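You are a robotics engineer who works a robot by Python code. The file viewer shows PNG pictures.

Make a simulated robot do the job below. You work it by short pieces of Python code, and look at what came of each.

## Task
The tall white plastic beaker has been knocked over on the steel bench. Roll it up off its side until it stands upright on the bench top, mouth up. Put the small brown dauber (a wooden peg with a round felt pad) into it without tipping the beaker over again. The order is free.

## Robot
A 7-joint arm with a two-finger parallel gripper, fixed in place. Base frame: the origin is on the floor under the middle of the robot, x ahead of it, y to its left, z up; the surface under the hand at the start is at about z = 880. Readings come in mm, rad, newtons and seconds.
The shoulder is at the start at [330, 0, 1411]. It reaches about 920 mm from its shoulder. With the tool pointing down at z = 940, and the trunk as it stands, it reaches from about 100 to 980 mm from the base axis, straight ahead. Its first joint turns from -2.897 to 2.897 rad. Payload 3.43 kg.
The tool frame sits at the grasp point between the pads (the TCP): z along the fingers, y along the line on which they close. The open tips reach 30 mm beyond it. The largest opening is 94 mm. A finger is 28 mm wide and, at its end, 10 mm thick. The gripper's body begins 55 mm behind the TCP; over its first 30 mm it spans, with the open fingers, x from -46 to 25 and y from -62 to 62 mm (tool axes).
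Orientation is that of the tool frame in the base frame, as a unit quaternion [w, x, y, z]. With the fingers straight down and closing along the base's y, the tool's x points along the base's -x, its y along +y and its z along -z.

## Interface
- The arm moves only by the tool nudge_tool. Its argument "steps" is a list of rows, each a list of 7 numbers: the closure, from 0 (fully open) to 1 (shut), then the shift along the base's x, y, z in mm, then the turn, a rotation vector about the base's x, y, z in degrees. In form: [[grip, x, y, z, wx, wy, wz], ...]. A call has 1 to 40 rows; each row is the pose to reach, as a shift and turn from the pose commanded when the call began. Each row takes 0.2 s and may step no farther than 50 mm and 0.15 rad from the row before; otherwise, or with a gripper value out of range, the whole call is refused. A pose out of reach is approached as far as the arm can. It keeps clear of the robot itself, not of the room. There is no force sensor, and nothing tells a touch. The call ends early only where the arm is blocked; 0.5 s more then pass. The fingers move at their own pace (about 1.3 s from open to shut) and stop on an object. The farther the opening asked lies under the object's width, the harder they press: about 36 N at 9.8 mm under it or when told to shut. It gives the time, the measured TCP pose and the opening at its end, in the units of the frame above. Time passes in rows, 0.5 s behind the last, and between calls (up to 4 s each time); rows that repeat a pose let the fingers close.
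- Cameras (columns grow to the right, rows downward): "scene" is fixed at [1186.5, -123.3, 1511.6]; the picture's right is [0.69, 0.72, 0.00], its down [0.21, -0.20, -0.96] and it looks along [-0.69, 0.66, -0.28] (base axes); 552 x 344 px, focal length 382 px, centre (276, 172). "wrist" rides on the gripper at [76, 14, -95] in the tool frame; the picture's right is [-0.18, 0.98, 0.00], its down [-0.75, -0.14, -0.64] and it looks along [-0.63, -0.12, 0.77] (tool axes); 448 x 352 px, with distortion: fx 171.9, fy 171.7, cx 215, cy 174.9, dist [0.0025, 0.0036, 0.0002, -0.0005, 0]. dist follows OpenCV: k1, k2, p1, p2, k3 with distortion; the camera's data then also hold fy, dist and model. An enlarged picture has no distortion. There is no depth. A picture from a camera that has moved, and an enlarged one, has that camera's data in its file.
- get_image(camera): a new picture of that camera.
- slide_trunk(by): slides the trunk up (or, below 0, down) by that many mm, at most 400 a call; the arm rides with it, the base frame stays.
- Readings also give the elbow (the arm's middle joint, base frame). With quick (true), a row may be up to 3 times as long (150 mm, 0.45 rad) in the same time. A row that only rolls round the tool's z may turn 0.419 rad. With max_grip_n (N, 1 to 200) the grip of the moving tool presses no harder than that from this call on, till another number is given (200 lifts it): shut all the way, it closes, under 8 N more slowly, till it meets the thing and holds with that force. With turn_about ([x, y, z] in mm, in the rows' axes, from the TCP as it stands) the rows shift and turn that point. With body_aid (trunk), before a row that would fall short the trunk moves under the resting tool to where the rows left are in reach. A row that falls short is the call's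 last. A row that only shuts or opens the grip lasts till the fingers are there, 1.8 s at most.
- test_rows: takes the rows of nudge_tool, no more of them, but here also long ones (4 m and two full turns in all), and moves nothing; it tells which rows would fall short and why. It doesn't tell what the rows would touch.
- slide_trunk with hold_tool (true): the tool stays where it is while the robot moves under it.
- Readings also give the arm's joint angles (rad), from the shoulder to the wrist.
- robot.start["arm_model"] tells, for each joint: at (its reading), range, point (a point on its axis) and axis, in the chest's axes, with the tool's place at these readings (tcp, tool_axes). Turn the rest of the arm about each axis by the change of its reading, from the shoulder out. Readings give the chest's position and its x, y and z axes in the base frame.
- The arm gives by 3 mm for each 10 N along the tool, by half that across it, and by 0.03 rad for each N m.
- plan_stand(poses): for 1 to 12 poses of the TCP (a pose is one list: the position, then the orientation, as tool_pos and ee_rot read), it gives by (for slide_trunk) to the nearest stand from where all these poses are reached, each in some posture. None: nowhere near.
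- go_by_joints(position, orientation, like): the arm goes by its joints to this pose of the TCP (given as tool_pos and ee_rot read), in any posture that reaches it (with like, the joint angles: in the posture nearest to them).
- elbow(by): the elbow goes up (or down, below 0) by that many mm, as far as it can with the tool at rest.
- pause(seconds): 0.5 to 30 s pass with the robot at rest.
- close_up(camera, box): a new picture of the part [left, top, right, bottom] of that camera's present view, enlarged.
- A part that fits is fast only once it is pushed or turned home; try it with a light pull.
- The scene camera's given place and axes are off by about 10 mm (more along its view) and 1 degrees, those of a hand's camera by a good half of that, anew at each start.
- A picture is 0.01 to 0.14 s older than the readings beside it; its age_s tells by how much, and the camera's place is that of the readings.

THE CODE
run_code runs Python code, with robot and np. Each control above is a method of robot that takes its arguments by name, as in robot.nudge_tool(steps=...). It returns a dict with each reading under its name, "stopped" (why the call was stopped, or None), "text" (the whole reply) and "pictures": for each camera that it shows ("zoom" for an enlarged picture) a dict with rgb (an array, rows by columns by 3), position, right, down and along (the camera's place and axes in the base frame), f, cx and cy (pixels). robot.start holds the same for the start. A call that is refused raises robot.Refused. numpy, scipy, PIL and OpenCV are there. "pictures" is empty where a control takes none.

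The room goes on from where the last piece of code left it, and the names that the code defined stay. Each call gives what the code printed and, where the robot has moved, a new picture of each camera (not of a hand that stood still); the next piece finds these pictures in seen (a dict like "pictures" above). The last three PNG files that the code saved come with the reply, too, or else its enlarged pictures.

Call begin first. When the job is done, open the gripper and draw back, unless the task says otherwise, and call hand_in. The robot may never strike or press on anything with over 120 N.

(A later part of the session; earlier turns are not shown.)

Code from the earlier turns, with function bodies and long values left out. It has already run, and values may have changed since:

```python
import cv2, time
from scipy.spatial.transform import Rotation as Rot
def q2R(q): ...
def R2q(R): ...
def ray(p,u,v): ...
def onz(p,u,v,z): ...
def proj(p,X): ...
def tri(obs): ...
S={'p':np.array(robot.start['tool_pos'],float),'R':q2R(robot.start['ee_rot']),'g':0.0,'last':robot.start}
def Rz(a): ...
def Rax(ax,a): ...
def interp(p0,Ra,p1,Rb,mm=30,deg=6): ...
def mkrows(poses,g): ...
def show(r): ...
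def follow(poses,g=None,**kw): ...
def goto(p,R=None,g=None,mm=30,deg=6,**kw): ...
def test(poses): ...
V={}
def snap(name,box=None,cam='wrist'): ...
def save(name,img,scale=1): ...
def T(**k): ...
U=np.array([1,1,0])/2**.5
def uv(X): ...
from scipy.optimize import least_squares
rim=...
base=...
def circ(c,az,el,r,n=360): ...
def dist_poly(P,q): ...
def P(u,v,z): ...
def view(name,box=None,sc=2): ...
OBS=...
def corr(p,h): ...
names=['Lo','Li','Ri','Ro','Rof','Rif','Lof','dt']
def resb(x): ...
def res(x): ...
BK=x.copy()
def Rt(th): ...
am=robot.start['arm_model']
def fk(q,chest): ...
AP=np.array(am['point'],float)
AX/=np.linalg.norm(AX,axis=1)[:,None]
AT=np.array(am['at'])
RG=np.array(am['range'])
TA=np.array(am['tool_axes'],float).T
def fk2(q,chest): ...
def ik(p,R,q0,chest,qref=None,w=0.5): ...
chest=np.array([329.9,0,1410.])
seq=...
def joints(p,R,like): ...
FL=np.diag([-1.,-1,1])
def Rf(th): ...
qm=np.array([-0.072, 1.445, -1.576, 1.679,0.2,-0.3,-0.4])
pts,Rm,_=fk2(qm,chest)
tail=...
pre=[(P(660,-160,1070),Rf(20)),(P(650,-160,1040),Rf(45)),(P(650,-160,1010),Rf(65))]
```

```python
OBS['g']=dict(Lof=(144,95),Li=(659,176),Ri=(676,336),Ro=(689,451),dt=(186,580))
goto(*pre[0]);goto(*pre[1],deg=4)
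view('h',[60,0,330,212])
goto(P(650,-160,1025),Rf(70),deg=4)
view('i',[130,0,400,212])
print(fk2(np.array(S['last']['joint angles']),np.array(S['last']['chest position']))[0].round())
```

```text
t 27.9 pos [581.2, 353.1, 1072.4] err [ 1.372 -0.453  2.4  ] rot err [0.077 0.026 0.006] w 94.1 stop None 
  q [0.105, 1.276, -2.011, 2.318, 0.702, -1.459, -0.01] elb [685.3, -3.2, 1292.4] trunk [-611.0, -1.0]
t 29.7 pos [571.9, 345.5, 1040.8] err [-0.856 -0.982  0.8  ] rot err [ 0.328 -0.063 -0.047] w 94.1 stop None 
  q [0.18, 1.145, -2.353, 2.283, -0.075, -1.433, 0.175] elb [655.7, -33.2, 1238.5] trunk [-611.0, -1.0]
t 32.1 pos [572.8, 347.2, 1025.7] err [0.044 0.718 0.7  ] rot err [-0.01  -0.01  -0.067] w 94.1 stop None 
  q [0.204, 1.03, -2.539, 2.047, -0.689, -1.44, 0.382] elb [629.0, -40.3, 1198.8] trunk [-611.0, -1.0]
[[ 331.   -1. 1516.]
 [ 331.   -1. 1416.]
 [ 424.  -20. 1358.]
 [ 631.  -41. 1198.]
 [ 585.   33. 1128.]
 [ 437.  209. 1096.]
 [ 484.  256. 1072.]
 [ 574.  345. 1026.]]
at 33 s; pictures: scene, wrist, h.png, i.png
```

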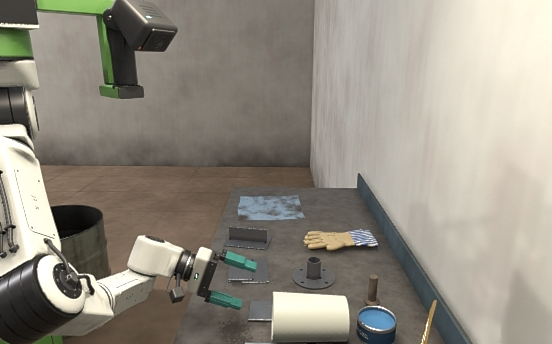

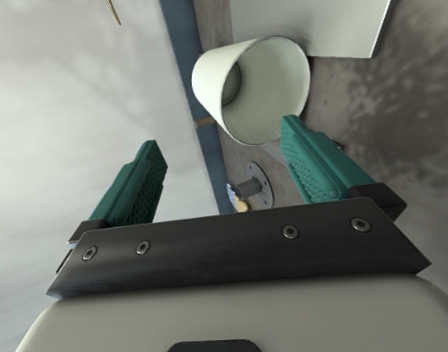

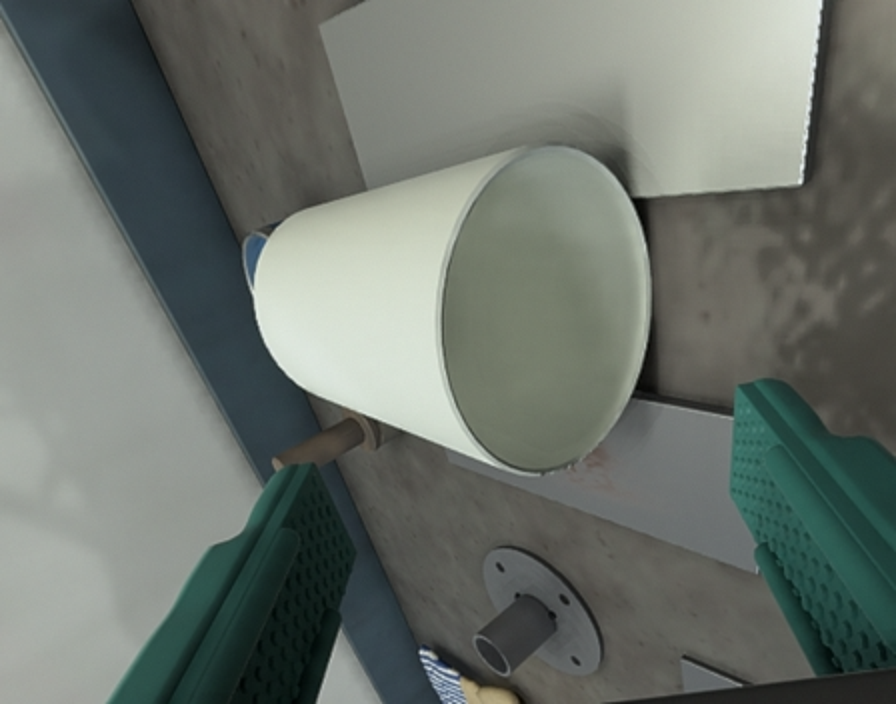

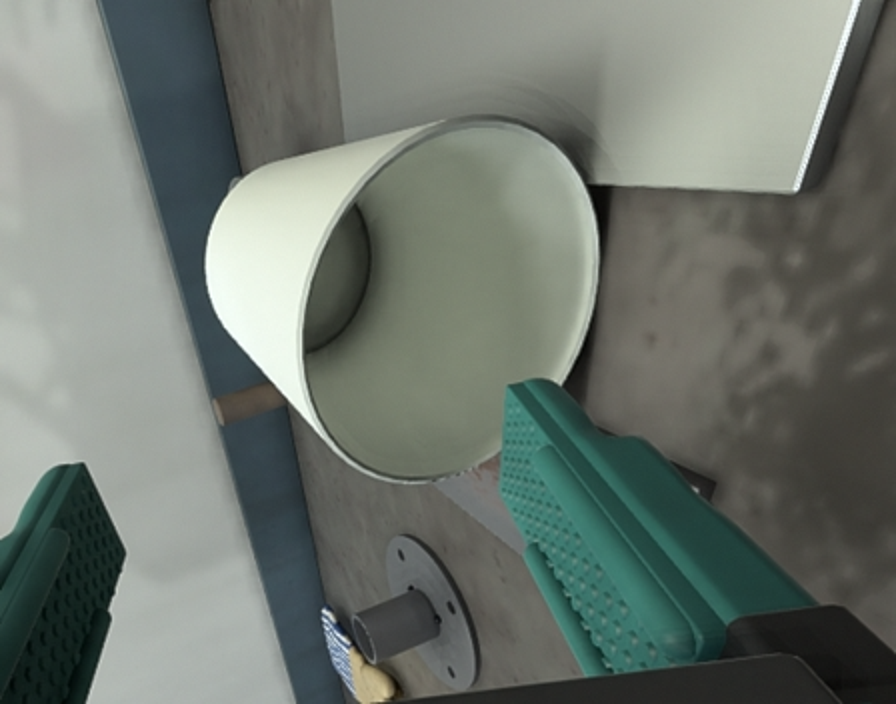

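```python
OBS['h']=dict(Lof=(319,27),Li=(803,184))
OBS['i']=dict(Li=(795,191))
X0=[tri([(V[n],o[k][0]/2,o[k][1]/2) for n,o in OBS.items() if k in o])[0] for k in names]
f=least_squares(resb,np.r_[np.zeros(6),np.ravel(X0)])
H=f.x[:6];print(H,np.sqrt(np.mean(f.fun**2)))
cov=np.linalg.inv(f.jac.T@f.jac)*np.mean(f.fun**2)*1.5;sd=np.sqrt(np.diag(cov));print(sd[:6])
PT={k:f.x[6+3*i:9+3*i] for i,k in enumerate(names)}
for i,k in enumerate(names):print(k,uv(f.x[6+3*i:9+3*i]),sd[6+3*i:9+3*i])
def fitb(rim,base,x0,free):
    def rr(y):
        x=x0.copy();x[free]=y
        c=x[:3];C,a=circ(c,x[3],x[4],x[5]);B,_=circ(c+a*x[6],x[3],x[4],x[7])
        o=[]
        for D,CC in((rim,C),(base,B)):
            for n,l in D.items():
                Pp=proj(corr(V[n],H),CC)
                o+=[dist_poly(Pp,np.array(q)/2) for q in l]
        return o
    f=least_squares(rr,x0[free],x_scale=np.array([1,1,1,.01,.01,1,1,1])[free])
    x=x0.copy();x[free]=f.x
    _,a=circ(x[:3],x[3],x[4],1);print('mouth',uv(x[:3]),'base',uv(x[:3]+a*x[6]),'az el',np.degrees(x[3:5]),'r,L,rb',x[5:],'rms',np.sqrt(np.mean(f.fun**2)).round(2))
    return x
rim['g']=[(586,135),(600,180),(618,270),(629,360),(628,388)]
base['g']=[(231,248),(226,290),(240,345),(275,400),(310,428)]
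BK=fitb(rim,base,BK,list(range(8)))
rimh={'h':[(552,145),(500,166),(456,230),(437,320),(450,405),(490,460),(535,475),(590,453),(635,385),(652,290),(635,205),(600,162)]}
baseh={'h':[(290,216),(265,248),(254,295),(265,345),(295,385)]}
rimi={'i':[(490,114),(430,127),(360,180),(315,250),(299,330),(312,410),(355,466),(415,484),(480,466),(570,370),(599,260),(582,175),(540,127)]}
basei={'i':[(245,177),(218,212),(205,265),(217,315)]}
x1=BK.copy();x1[:3]+=25*U
xh=fitb(rimh,baseh,x1,[0,1,2,3,4]);xi=fitb(rimi,basei,x1,[0,1,2,3,4])
xhi=fitb({**rimh,**rimi},{**baseh,**basei},x1,list(range(8)))
p=snap('s1',[190,230,420,344],'scene');save('s1',p['rgb'],2)
```

```text
[-2.626  2.593  9.246 -0.592  0.124  0.139] 0.6147188076127384
[0.462 0.378 0.513 0.062 0.071 0.058]
Lo [ 672.13  -269.125  887.786] [0.427 0.496 1.081]
Li [ 671.661 -190.958  887.212] [0.276 0.267 0.486]
Ri [ 671.544 -109.676  886.844] [0.251 0.258 0.765]
Ro [671.174 -31.298 888.458] [0.32  0.29  1.016]
Rof [909.479 -30.428 886.132] [0.488 0.427 1.054]
Rif [ 910.659 -109.418  884.676] [0.838 0.422 1.403]
Lof [ 911.344 -268.74   886.637] [0.617 0.505 0.807]
dt [992.572 -49.755 976.683] [0.557 0.508 0.756]
mouth [ 703.22  -160.646  935.413] base [ 874.53  -159.867  927.071] az el [45.261 -2.788] r,L,rb [ 55.132 171.515  49.463] rms 1.06
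mouth [ 733.06  -159.38   935.731] base [ 904.372 -153.13   930.212] az el [47.09  -1.844] r,L,rb [ 55.132 171.515  49.463] rms 0.55
mouth [ 733.41  -160.924  936.164] base [ 904.708 -153.926  931.138] az el [47.339 -1.679] r,L,rb [ 55.132 171.515  49.463] rms 0.46
mouth [ 731.692 -160.958  937.178] base [ 895.524 -154.478  932.677] az el [47.265 -1.572] r,L,rb [ 54.696 164.022  49.939] rms 0.89
at 33 s; pictures: s1.png
```

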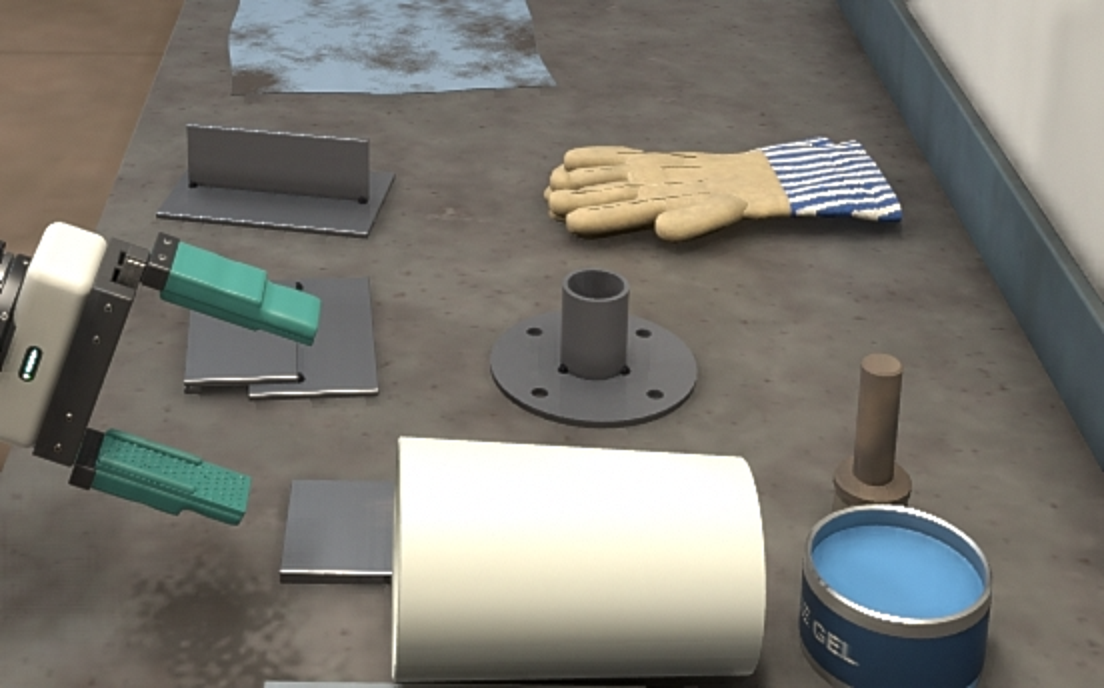

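```python
AZ=47.0
def Rb(th,az=AZ): return Rz(az-45)@Rf(th)
mouth=P(733.2,-160.3,935.5)
def bframe(az,el):
    a=np.array([np.cos(np.radians(el))*np.cos(np.radians(az)),np.cos(np.radians(el))*np.sin(np.radians(az)),np.sin(np.radians(el))])
    s=np.cross([0,0,1],a);s/=np.linalg.norm(s);return a,s,np.cross(a,s)
a_,s_,up_=bframe(AZ,-2.2)
Rg=Rb(85.8)
rimtop=mouth+up_*53.5
print(uv(rimtop))
goto(rimtop-Rg[:,2]*50,Rg,g=0.5,mm=15,deg=3)
view('j',[110,0,380,212])
p=snap('s2',[170,230,400,344],'scene');save('s2',p['rgb'],2)
def overlay(n,curves,sc=2,name=None,cal=True):
    p=corr(V[n],H) if cal else V[n]
    im=cv2.resize(np.ascontiguousarray(p['rgb']),None,fx=sc,fy=sc,interpolation=cv2.INTER_CUBIC)
    for C in curves:
        for q in proj(p,C)*sc:
            if np.all(np.abs(q)<5000): cv2.circle(im,(int(round(q[0]-.5)),int(round(q[1]-.5))),1,(255,0,0),-1)
    save(name or n,im)
overlay('j',[circ(mouth,np.radians(AZ),np.radians(-2.2),55,90)[0],circ(mouth+a_*171.5,np.radians(AZ),np.radians(-2.2),49,60)[0]])
```

```text
[ 735.252 -160.228  988.961]
t 34.3 pos [598.7, 370.2, 994.8] err [-0.492  0.066  2.178] rot err [0.152 0.118 0.068] w 46.6 stop None 
  q [0.175, 0.932, -2.515, 1.689, -1.021, -1.353, 0.613] elb [606.8, -24.1, 1170.5] trunk [-611.0, -1.0]
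at 35 s; pictures: scene, wrist, s2.png, j.png
```

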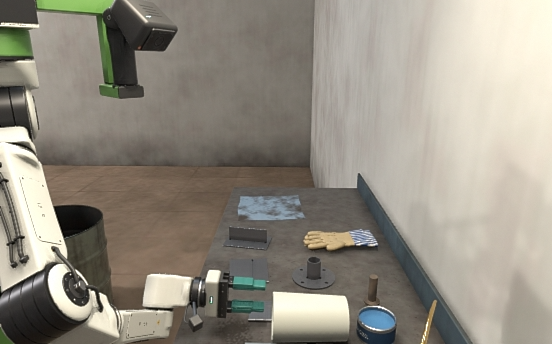

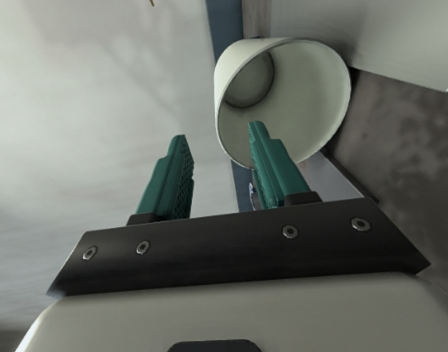

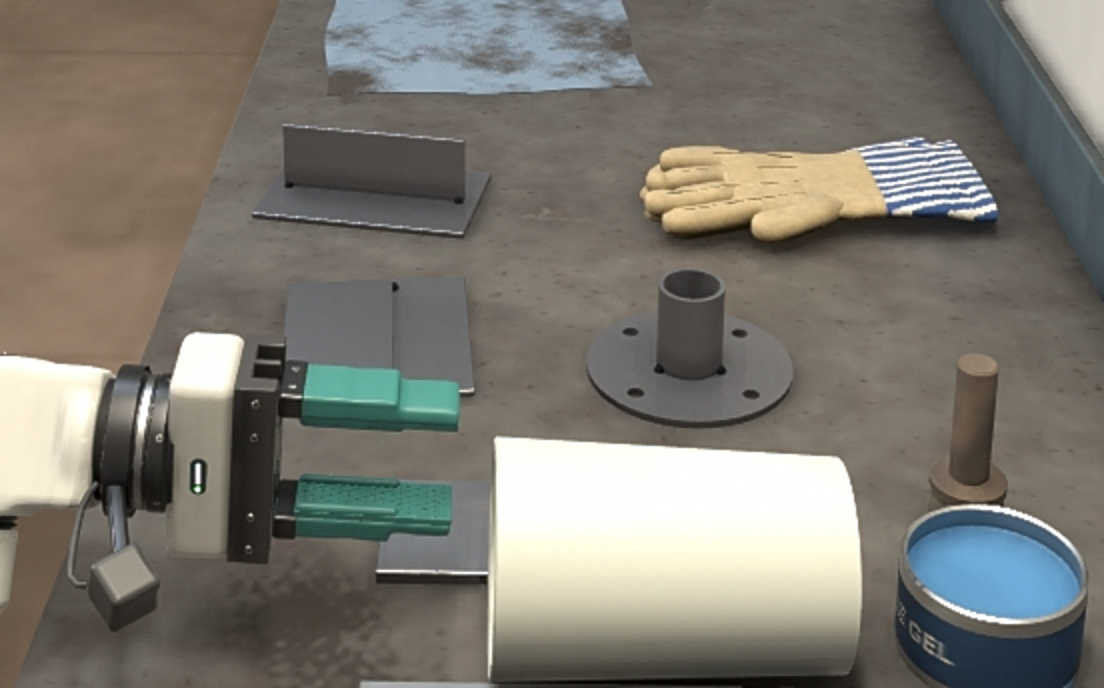

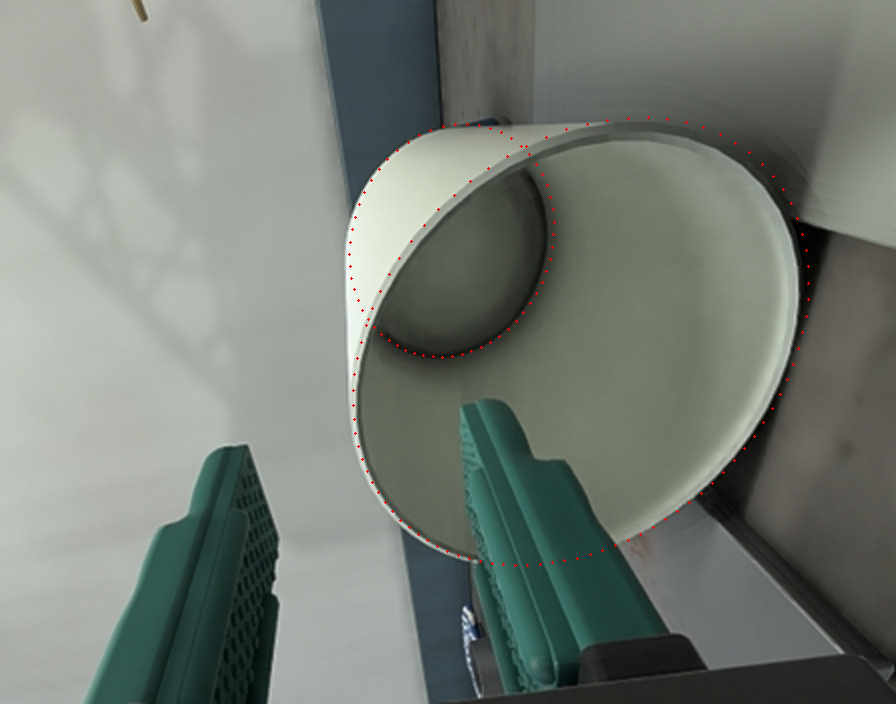

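```python
pg=rimtop+Rg[:,2]*9
goto(pg,Rg,mm=10)
view('k',[130,0,420,228])
p=snap('s3',[190,250,380,344],'scene');save('s3',p['rgb'],2)
overlay('k',[circ(mouth,np.radians(AZ),np.radians(-2.2),55,90)[0],circ(mouth+a_*171.5,np.radians(AZ),np.radians(-2.2),49,60)[0]])
```

```text
t 36.7 pos [639.7, 412.0, 989.5] err [ 0.378 -1.168  1.199] rot err [0.002 0.177 0.07 ] w 46.6 stop None 
  q [0.124, 0.901, -2.363, 1.546, -1.011, -1.201, 0.628] elb [607.3, -7.8, 1165.0] trunk [-611.0, -1.0]
at 37 s; pictures: scene, wrist, s3.png, k.png
```

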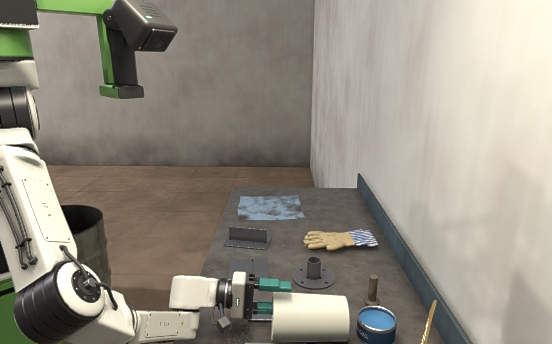

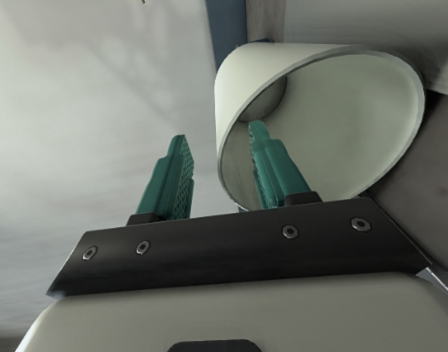

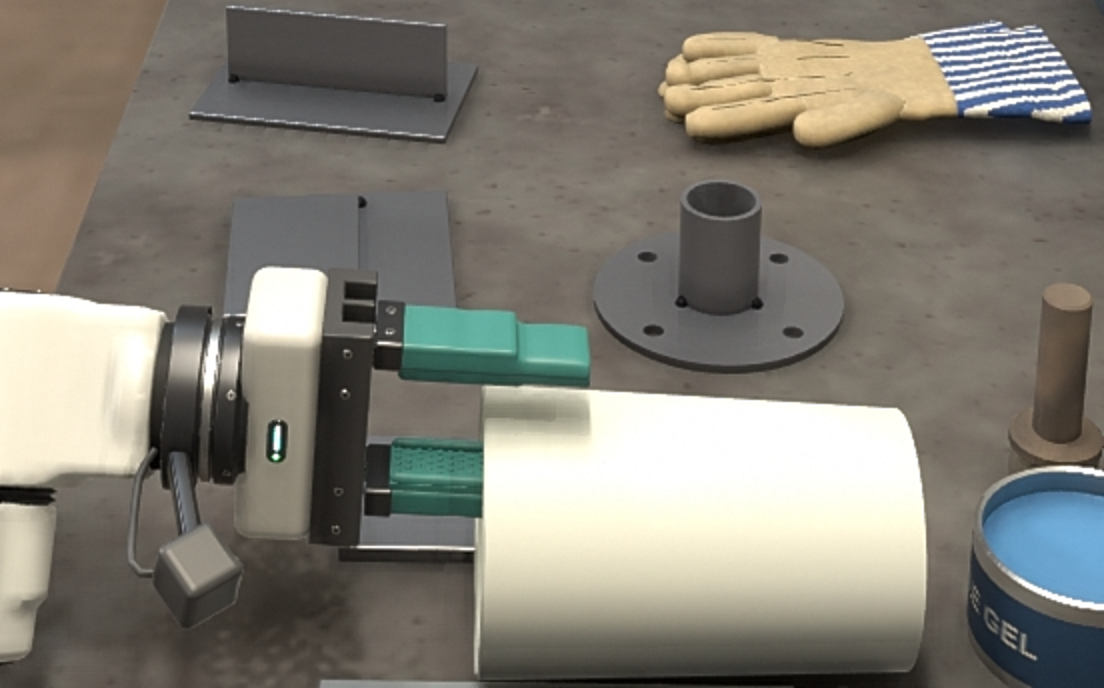

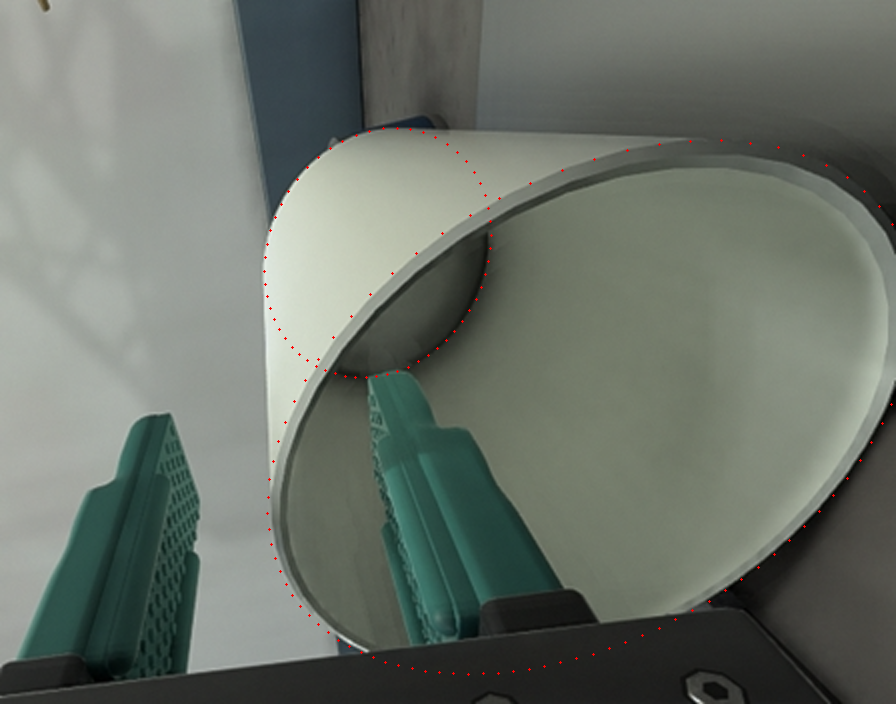

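```python
def grip(gs,**kw):
    r=robot.nudge_tool(steps=[[float(g),0,0,0,0,0,0] for g in gs],**kw);S['g']=gs[-1];S['last']=r;show(r);return r
grip([0.7,0.82,0.88,0.92,0.96,1,1,1])
view('l',[130,0,420,228])
p=snap('s4',[190,250,380,344],'scene');save('s4',p['rgb'],2)
overlay('l',[circ(mouth,np.radians(AZ),np.radians(-2.2),55,90)[0],circ(mouth+a_*171.5,np.radians(AZ),np.radians(-2.2),49,60)[0]])
```

```text
t 39.6 pos [638.5, 411.8, 989.8] err [-0.822 -1.368  1.499] rot err [-0.149  0.236  0.072] w 7.2 stop None 
  q [0.126, 0.899, -2.363, 1.552, -1.007, -1.199, 0.625] elb [607.3, -7.8, 1165.0] trunk [-611.0, -1.0]
at 40 s; pictures: scene, wrist, s4.png, l.png
```

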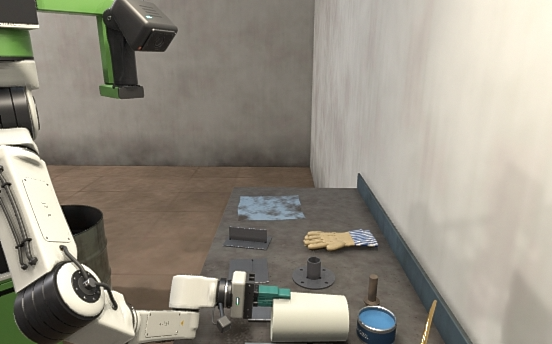

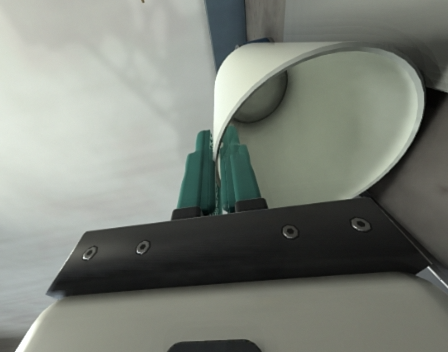

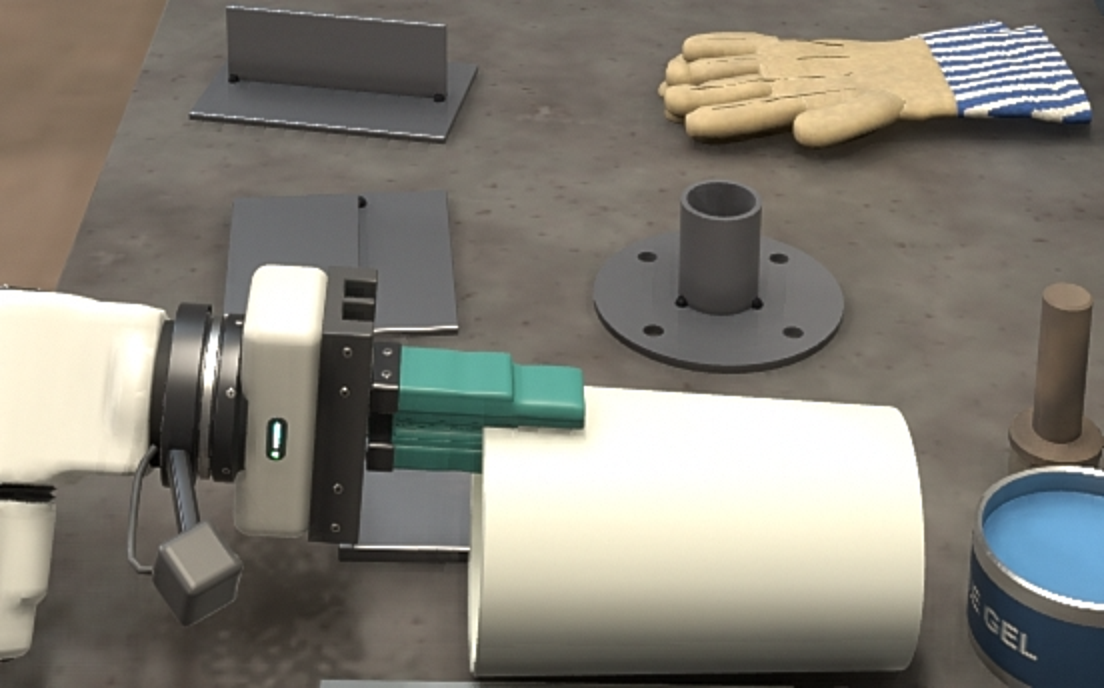

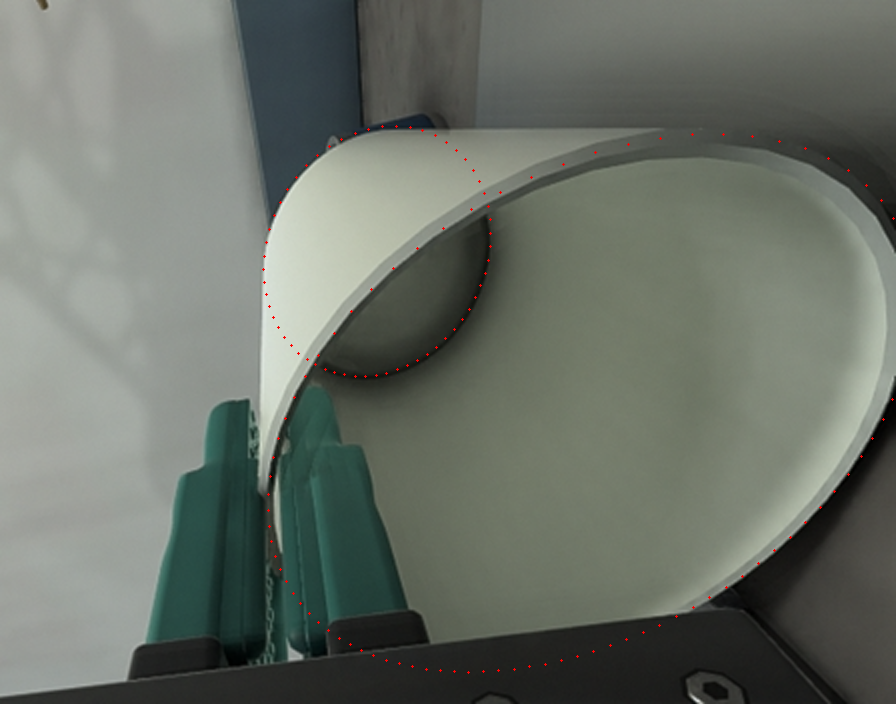

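```python
riml={'l':[(262,490),(280,415),(310,352),(360,288),(420,234),(490,189),(570,153),(660,129),(740,128),(810,146),(870,190),(850,480),(770,555),(690,610)]}
basel={'l':[(264,260),(275,215),(300,177),(335,147),(375,132)]}
xl=fitb(riml,basel,xi,[0,1,2,3,4])
def meas():
    r=S['last'];return np.array(r['tool_pos'],float),q2R(r['ee_rot'])
pm,Rm=meas()
_,al=circ(xl[:3],xl[3],xl[4],1)
m_t=Rm.T@(xl[:3]-pm);a_t=Rm.T@al
print('in tool',m_t,a_t)
LB,RB,RM=171.5,49.3,55.0
def lowpt(p,R):
    a=R@a_t;c=p+R@m_t+a*LB
    d=np.array([0,0,-1.]);d=d-a*(d@a);n=np.linalg.norm(d)
    if n<1e-3: d=-U;n=1
    return c+RB*d/n,c,a
print('low',uv(lowpt(pm,Rm)[0]))
```

```text
mouth [ 732.939 -161.013  936.37 ] base [ 904.088 -152.653  928.925] az el [47.796 -2.488] r,L,rb [ 55.132 171.515  49.463] rms 0.69
in tool [ 0.426 54.028 -5.561] [-0.013 -0.035  0.999]
low [ 901.936 -152.758  879.672]
at 40 s; pictures: none, as the robot has not moved
```

```python
from scipy.interpolate import PchipInterpolator as PC
up=PC([2.5,8,15,25,35,45,60,70,80,90],[902,885,840,778,730,690,637,606,578,551])
def pose_at(th,zl=880.2):
    az=47.8-2.8*min(1,(th-2.5)/30)
    a,s,u_=bframe(az,-th)
    st=np.array([1.,0,0]);st=st-a_t*(st@a_t);st/=np.linalg.norm(st)   # tool x ~ -s
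    Bt=np.stack([a_t,-st,np.cross(a_t,-st)],1)
    R=np.stack([a,s,u_],1)@Bt.T
    low=P(float(up(th)),-152.7+2*min(1,(th-2.5)/20),zl)
    c=low+u_*RB;m=c-a*LB
    return m-R@m_t,R
p0,Rr=pose_at(2.5);print(p0-pm,np.degrees(Rot.from_matrix(Rr@Rm.T).as_rotvec()))
for th in(8,15,25,35,45,60,70,80,90):print(th,uv(pose_at(th)[0]))
test([pose_at(t) for t in np.linspace(2.5,90,36)])
follow([pose_at(t) for t in np.linspace(3,20,18)])
view('m',[130,0,420,228])
p=snap('s5',[170,210,400,344],'scene');save('s5',p['rgb'],2)
def ovb(n):
    pm,Rm=meas();a=Rm@a_t;m=pm+Rm@m_t;az=np.arctan2(a[1],a[0]);el=np.arcsin(a[2])
    overlay(n,[circ(m,az,el,RM,90)[0],circ(m+a*LB,az,el,RB,60)[0]]);print('low',uv(lowpt(pm,Rm)[0]),'tilt',np.degrees(el))
ovb('m')
```

```text
[-0.044  0.162  0.562] [-0.078 -0.068  0.008]
8 [ 736.98  -157.727 1005.134]
15 [ 708.25  -154.874 1022.254]
25 [ 672.879 -151.652 1042.982]
35 [ 654.739 -150.367 1058.764]
45 [ 646.89  -150.367 1069.12 ]
60 [ 644.255 -150.367 1073.84 ]
70 [ 646.77  -150.367 1069.639]
80 [ 651.046 -150.367 1059.681]
90 [ 654.103 -150.367 1044.27 ]
every row is in reach
t 44.0 pos [594.7, 377.8, 1034.1] err [-0.69  -1.161  0.9  ] rot err [-0.024  0.002  0.115] w 7.1 stop None 
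  q [0.227, 0.974, -2.396, 2.007, -0.613, -1.314, 0.241] elb [616.7, -42.0, 1185.4] trunk [-611.0, -1.0]
low [ 806.502 -151.071  881.061] tilt -20.01863937712774
at 45 s; pictures: scene, wrist, s5.png, m.png
```

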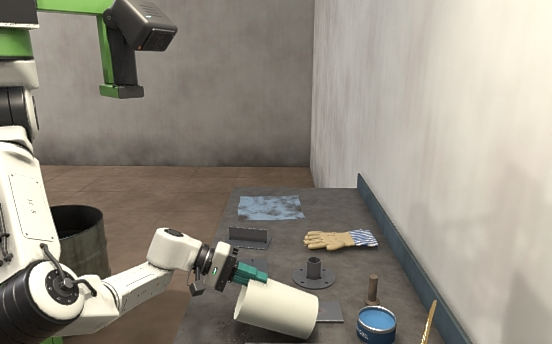

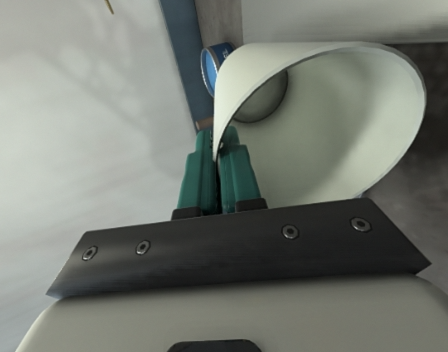

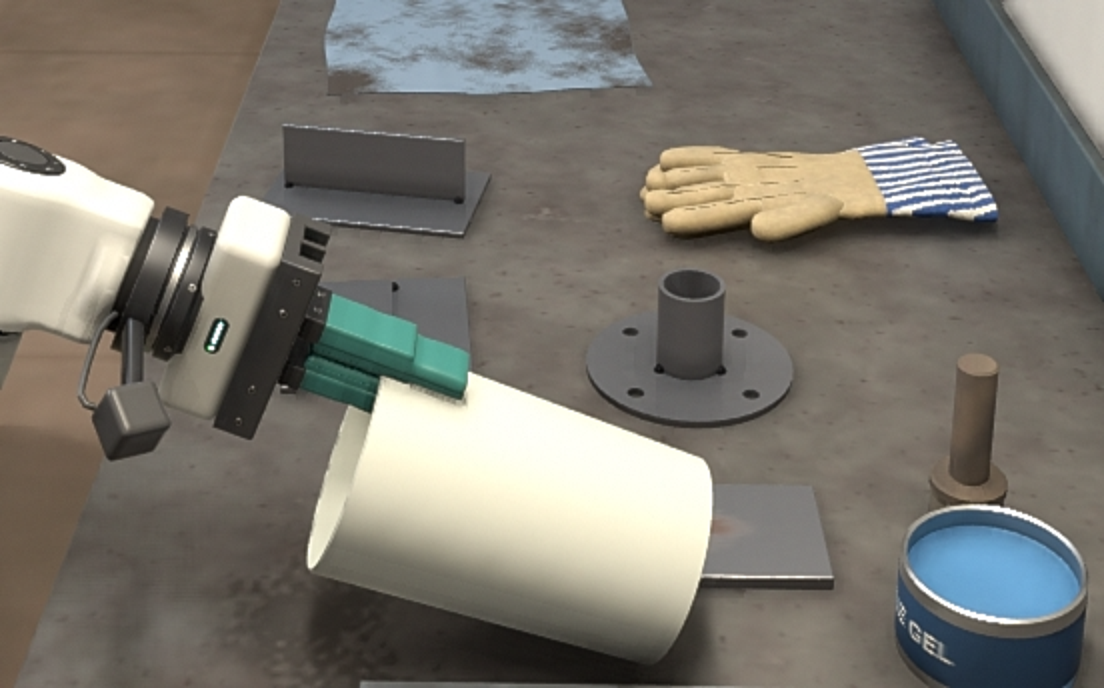

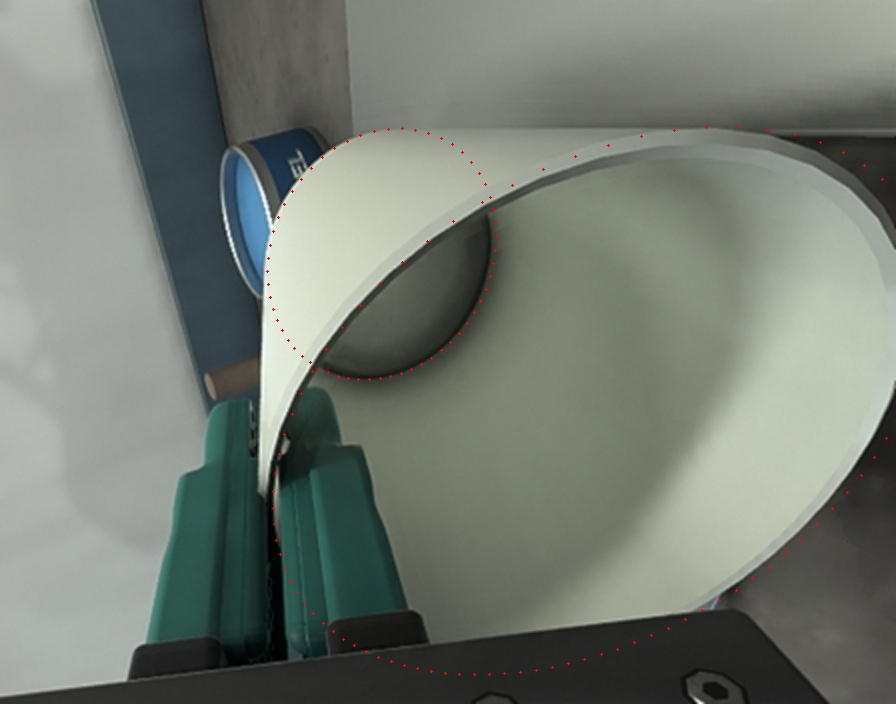

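```python
r=robot.pause(seconds=0.5);S['last']=r;show(r)
p=snap('m2',[130,0,420,228])
pm,Rm=meas()
Rc=np.stack([p['right'],p['down'],p['along']],1)
MR=Rm.T@Rc;Mp=Rm.T@(p['position']-pm);print(MR,Mp)
def toolof(n):
    p=V[n];Rc=np.stack([p['right'],p['down'],p['along']],1);R=Rc@MR.T
    return np.array(p['position'])-R@Mp,R
for n in('k','l','m','m2'):print(n,toolof(n)[0])
pl,Rl=toolof('l')
m_t=Rl.T@(xl[:3]-pl);a_t=Rl.T@al;a_t/=np.linalg.norm(a_t);print(m_t,a_t)
def view(name,box=None,sc=2):
    S['last']=robot.pause(seconds=0.5)
    if box is not None:
        p=snap(name,box); save(name,p['rgb'],sc)
ovb('m2')
save('d',np.abs(V['l']['rgb'].astype(int)-V['m2']['rgb']).clip(0,80)*3,2)
```

```text
t 45.0 pos [594.8, 378.1, 1033.9] err [-0.59  -0.861  0.7  ] rot err [-0.024  0.002  0.115] w 7.1 stop None 
  q [0.227, 0.972, -2.396, 2.005, -0.613, -1.314, 0.243] elb [616.7, -42.0, 1185.4] trunk [-611.0, -1.0]
[[-0.184 -0.754 -0.631]
 [ 0.983 -0.141 -0.118]
 [ 0.    -0.642  0.767]] [ 76.294  13.11  -92.659]
k [638.745 411.296 987.741]
l [638.218 411.606 987.884]
m [ 594.899  378.102 1033.977]
m2 [ 594.799  378.102 1033.889]
[ 0.628 52.083 -5.426] [-0.016 -0.033  0.999]
low [ 807.513 -150.666  882.455] tilt -20.08195034050099
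at 45 s; pictures: scene, wrist, m2.png, d.png
```

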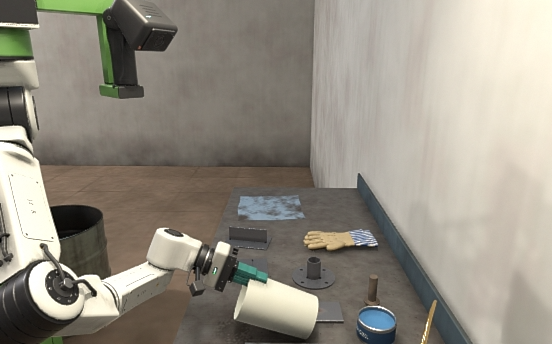

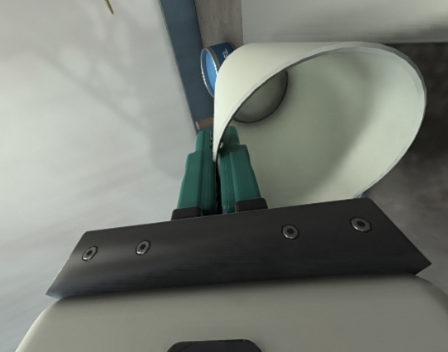

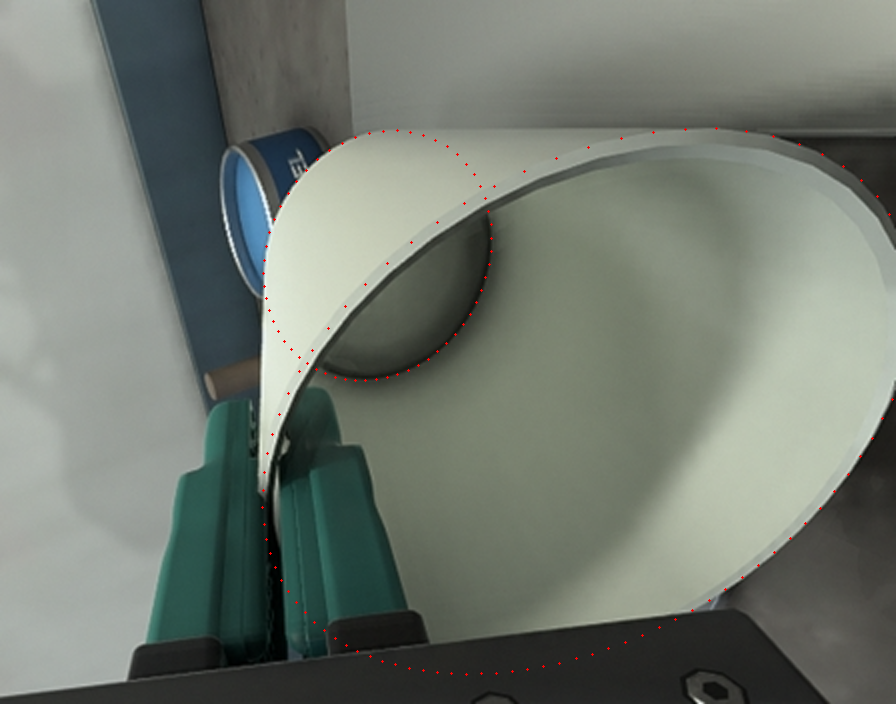

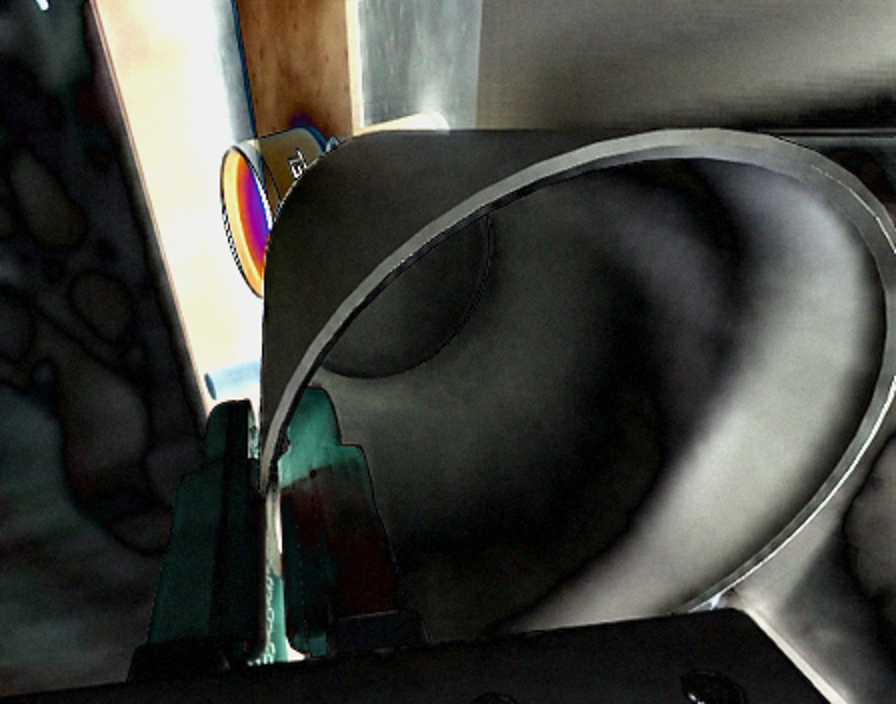

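```python
follow([pose_at(t,880.0) for t in np.linspace(20,60,32)])
view('n',[130,0,420,228])
p=snap('s6',[150,180,414,344],'scene');save('s6',p['rgb'],2)
ovb('n')
save('d',np.abs(V['n']['rgb'].astype(int)-V['m2']['rgb']).clip(0,80)*3,2)
```

```text
t 51.7 pos [560.3, 348.1, 1075.0] err [-0.18   0.011  2.104] rot err [-0.16   0.029  0.024] w 7.1 stop None 
  q [0.168, 1.037, -2.021, 2.377, 0.403, -1.656, -0.106] elb [641.7, -18.4, 1216.1] trunk [-611.0, -1.0]
low [ 636.29  -150.719  882.019] tilt -60.13364735707379
at 52 s; pictures: scene, wrist, s6.png, n.png, d.png
```

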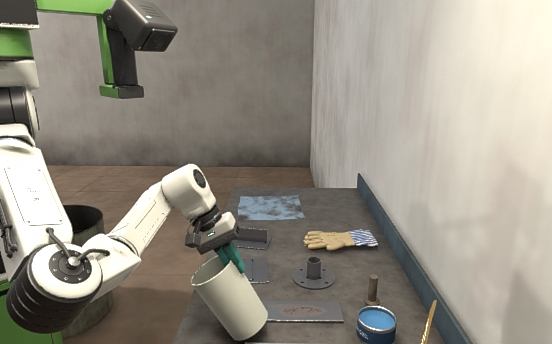

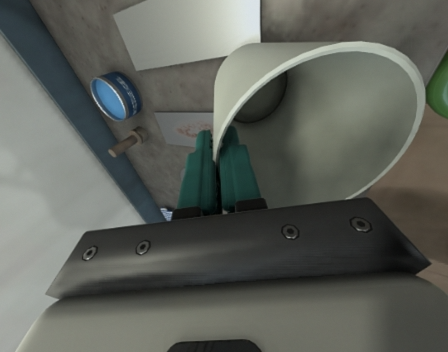

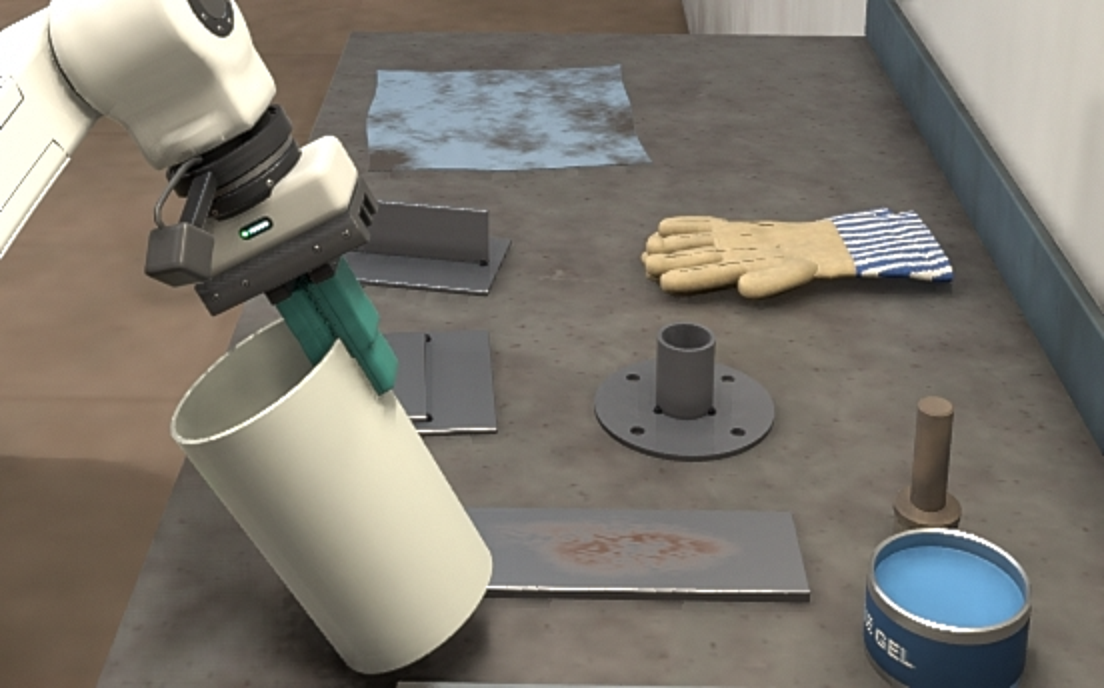

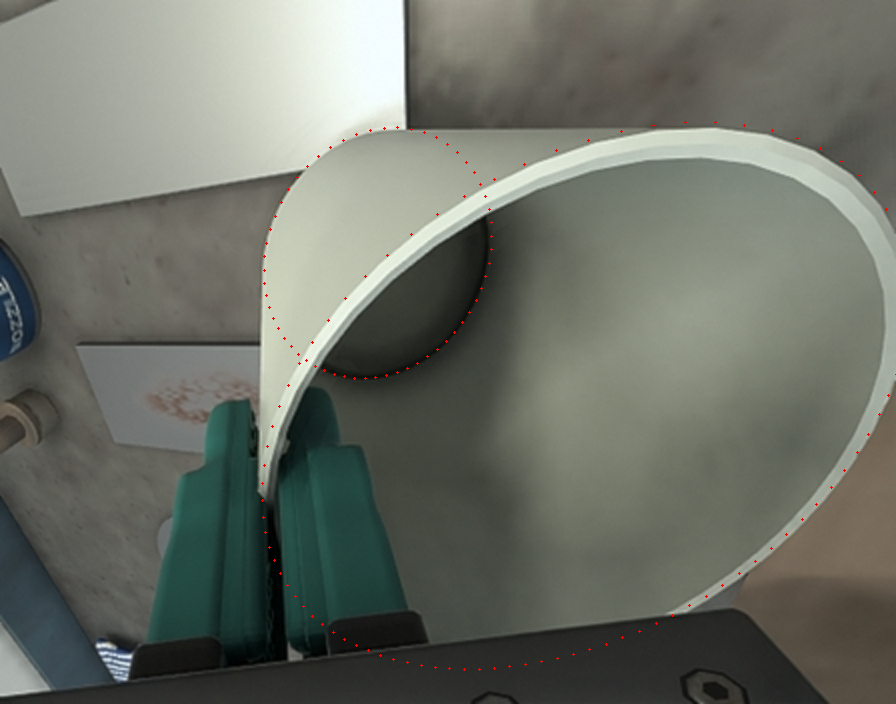

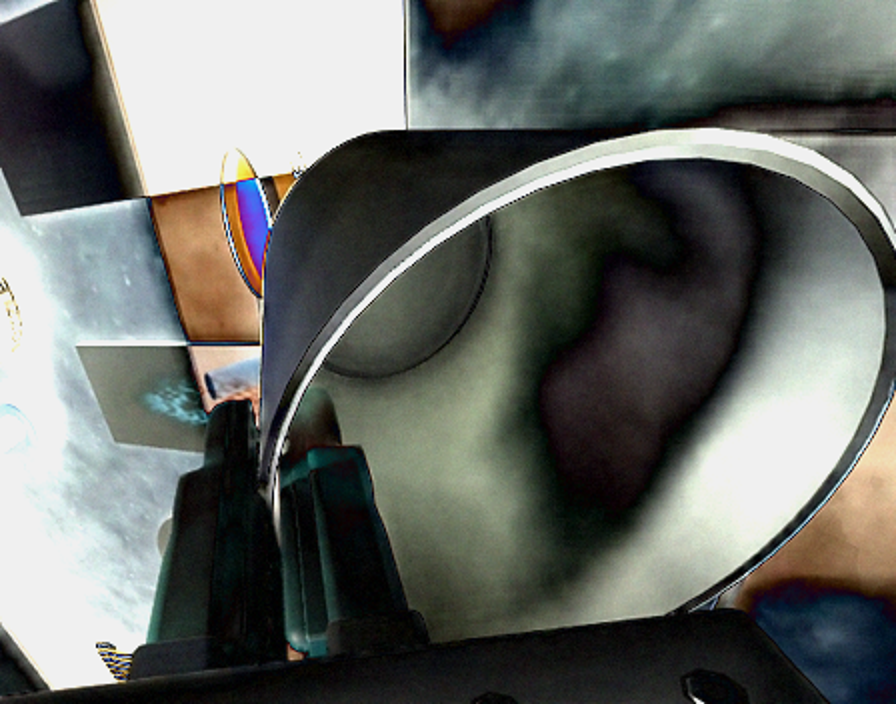

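```python
follow([pose_at(t,880.0) for t in np.linspace(61,86,24)])
view('o',[130,0,420,228])
p=snap('s7',[130,220,330,344],'scene');save('s7',p['rgb'],2)
ovb('o');show(S['last']);print(toolof('o')[0])
```

```text
t 57.5 pos [567.9, 354.6, 1055.1] err [1.277 0.367 4.118] rot err [ 0.129 -0.039  0.02 ] w 7.1 stop None 
  q [0.049, 1.038, -1.747, 2.168, 0.993, -1.737, -0.243] elb [648.2, 19.6, 1221.7] trunk [-611.0, -1.0]
low [ 563.134 -151.874  883.832] tilt -85.88051013615237
t 58.0 pos [567.8, 354.6, 1055.0] err [1.177 0.367 4.018] rot err [ 0.129 -0.039  0.02 ] w 7.1 stop None 
  q [0.051, 1.037, -1.747, 2.168, 0.993, -1.737, -0.243] elb [648.2, 19.6, 1221.7] trunk [-611.0, -1.0]
[ 566.301  353.497 1055.225]
at 58 s; pictures: scene, wrist, s7.png, o.png
```

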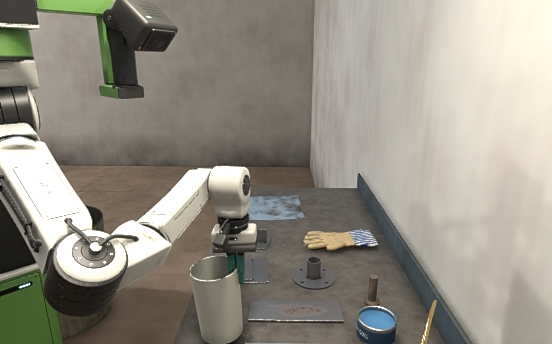

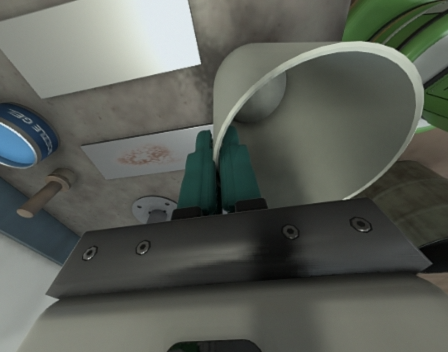

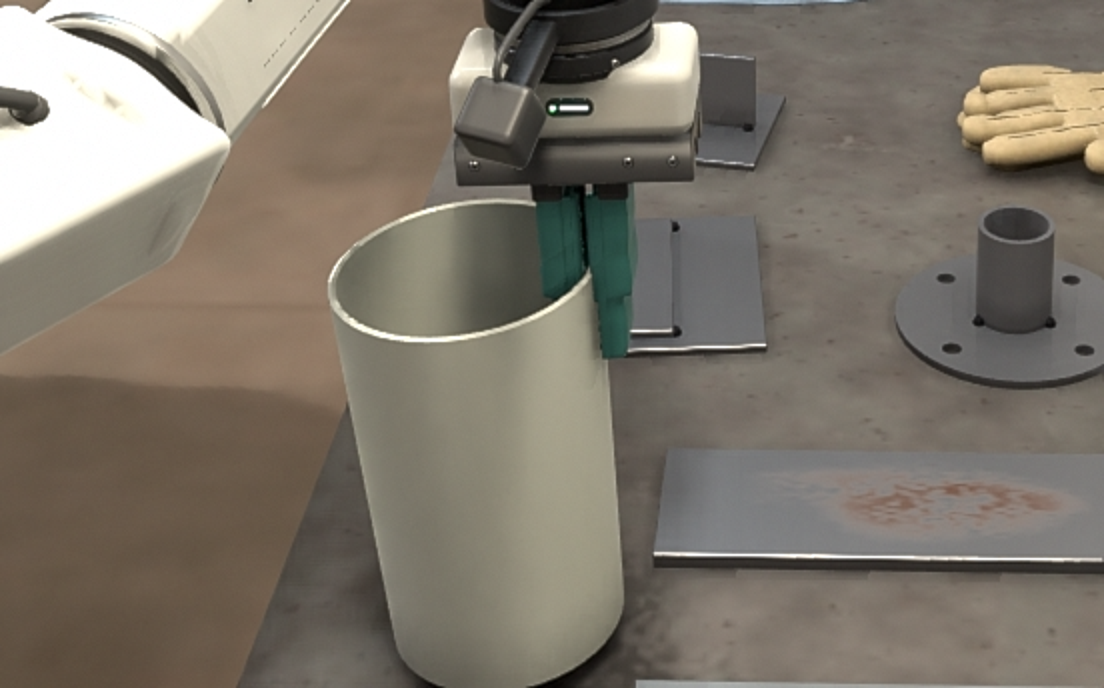

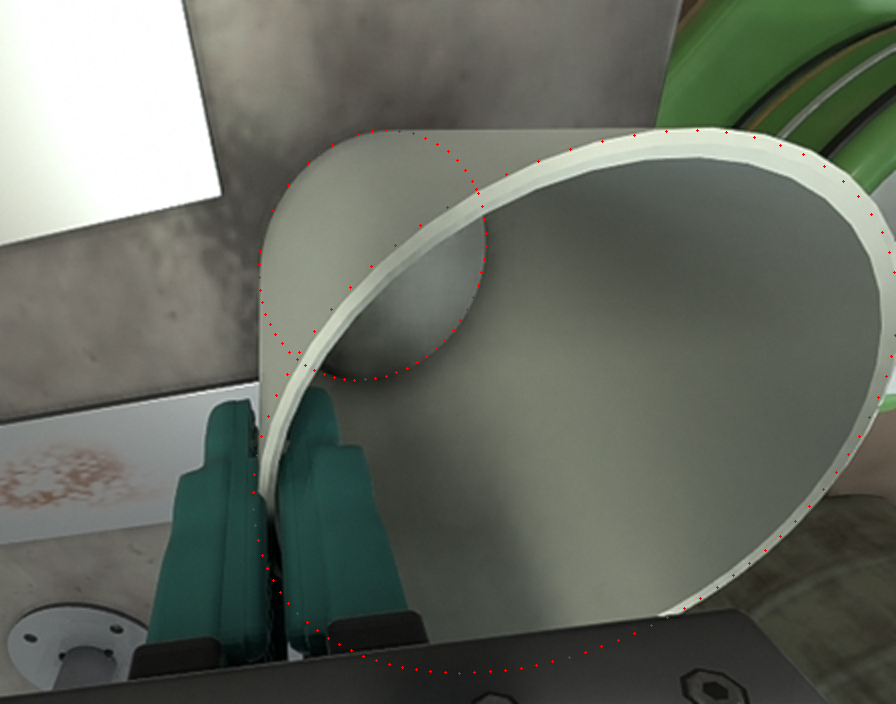

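```python
follow([pose_at(t,z) for t,z in zip(np.linspace(86.5,90.3,8),np.linspace(880.5,882.0,8))])
view('p',[130,0,420,228])
p=snap('s8',[130,220,330,344],'scene');save('s8',p['rgb'],2)
ovb('p');show(S['last']);print(toolof('p')[0])
```

```text
Traceback (most recent call last):
  File "code25", line 2, in <module>
    follow([pose_at(t,z) for t,z in zip(np.linspace(86.5,90.3,8),np.linspace(880.5,882.0,8))])
    ~~~~~~^^^^^^^^^^^^^^^^^^^^^^^^^^^^^^^^^^^^^^^^^^^^^^^^^^^^^^^^^^^^^^^^^^^^^^^^^^^^^^^^^^^^
  File "code3", line 20, in follow
    r=robot.nudge_tool(steps=mkrows(ch,g),**kw)
Refused: row 8 steps farther than a row can; nothing moved
at 58 s; pictures: scene, wrist
```

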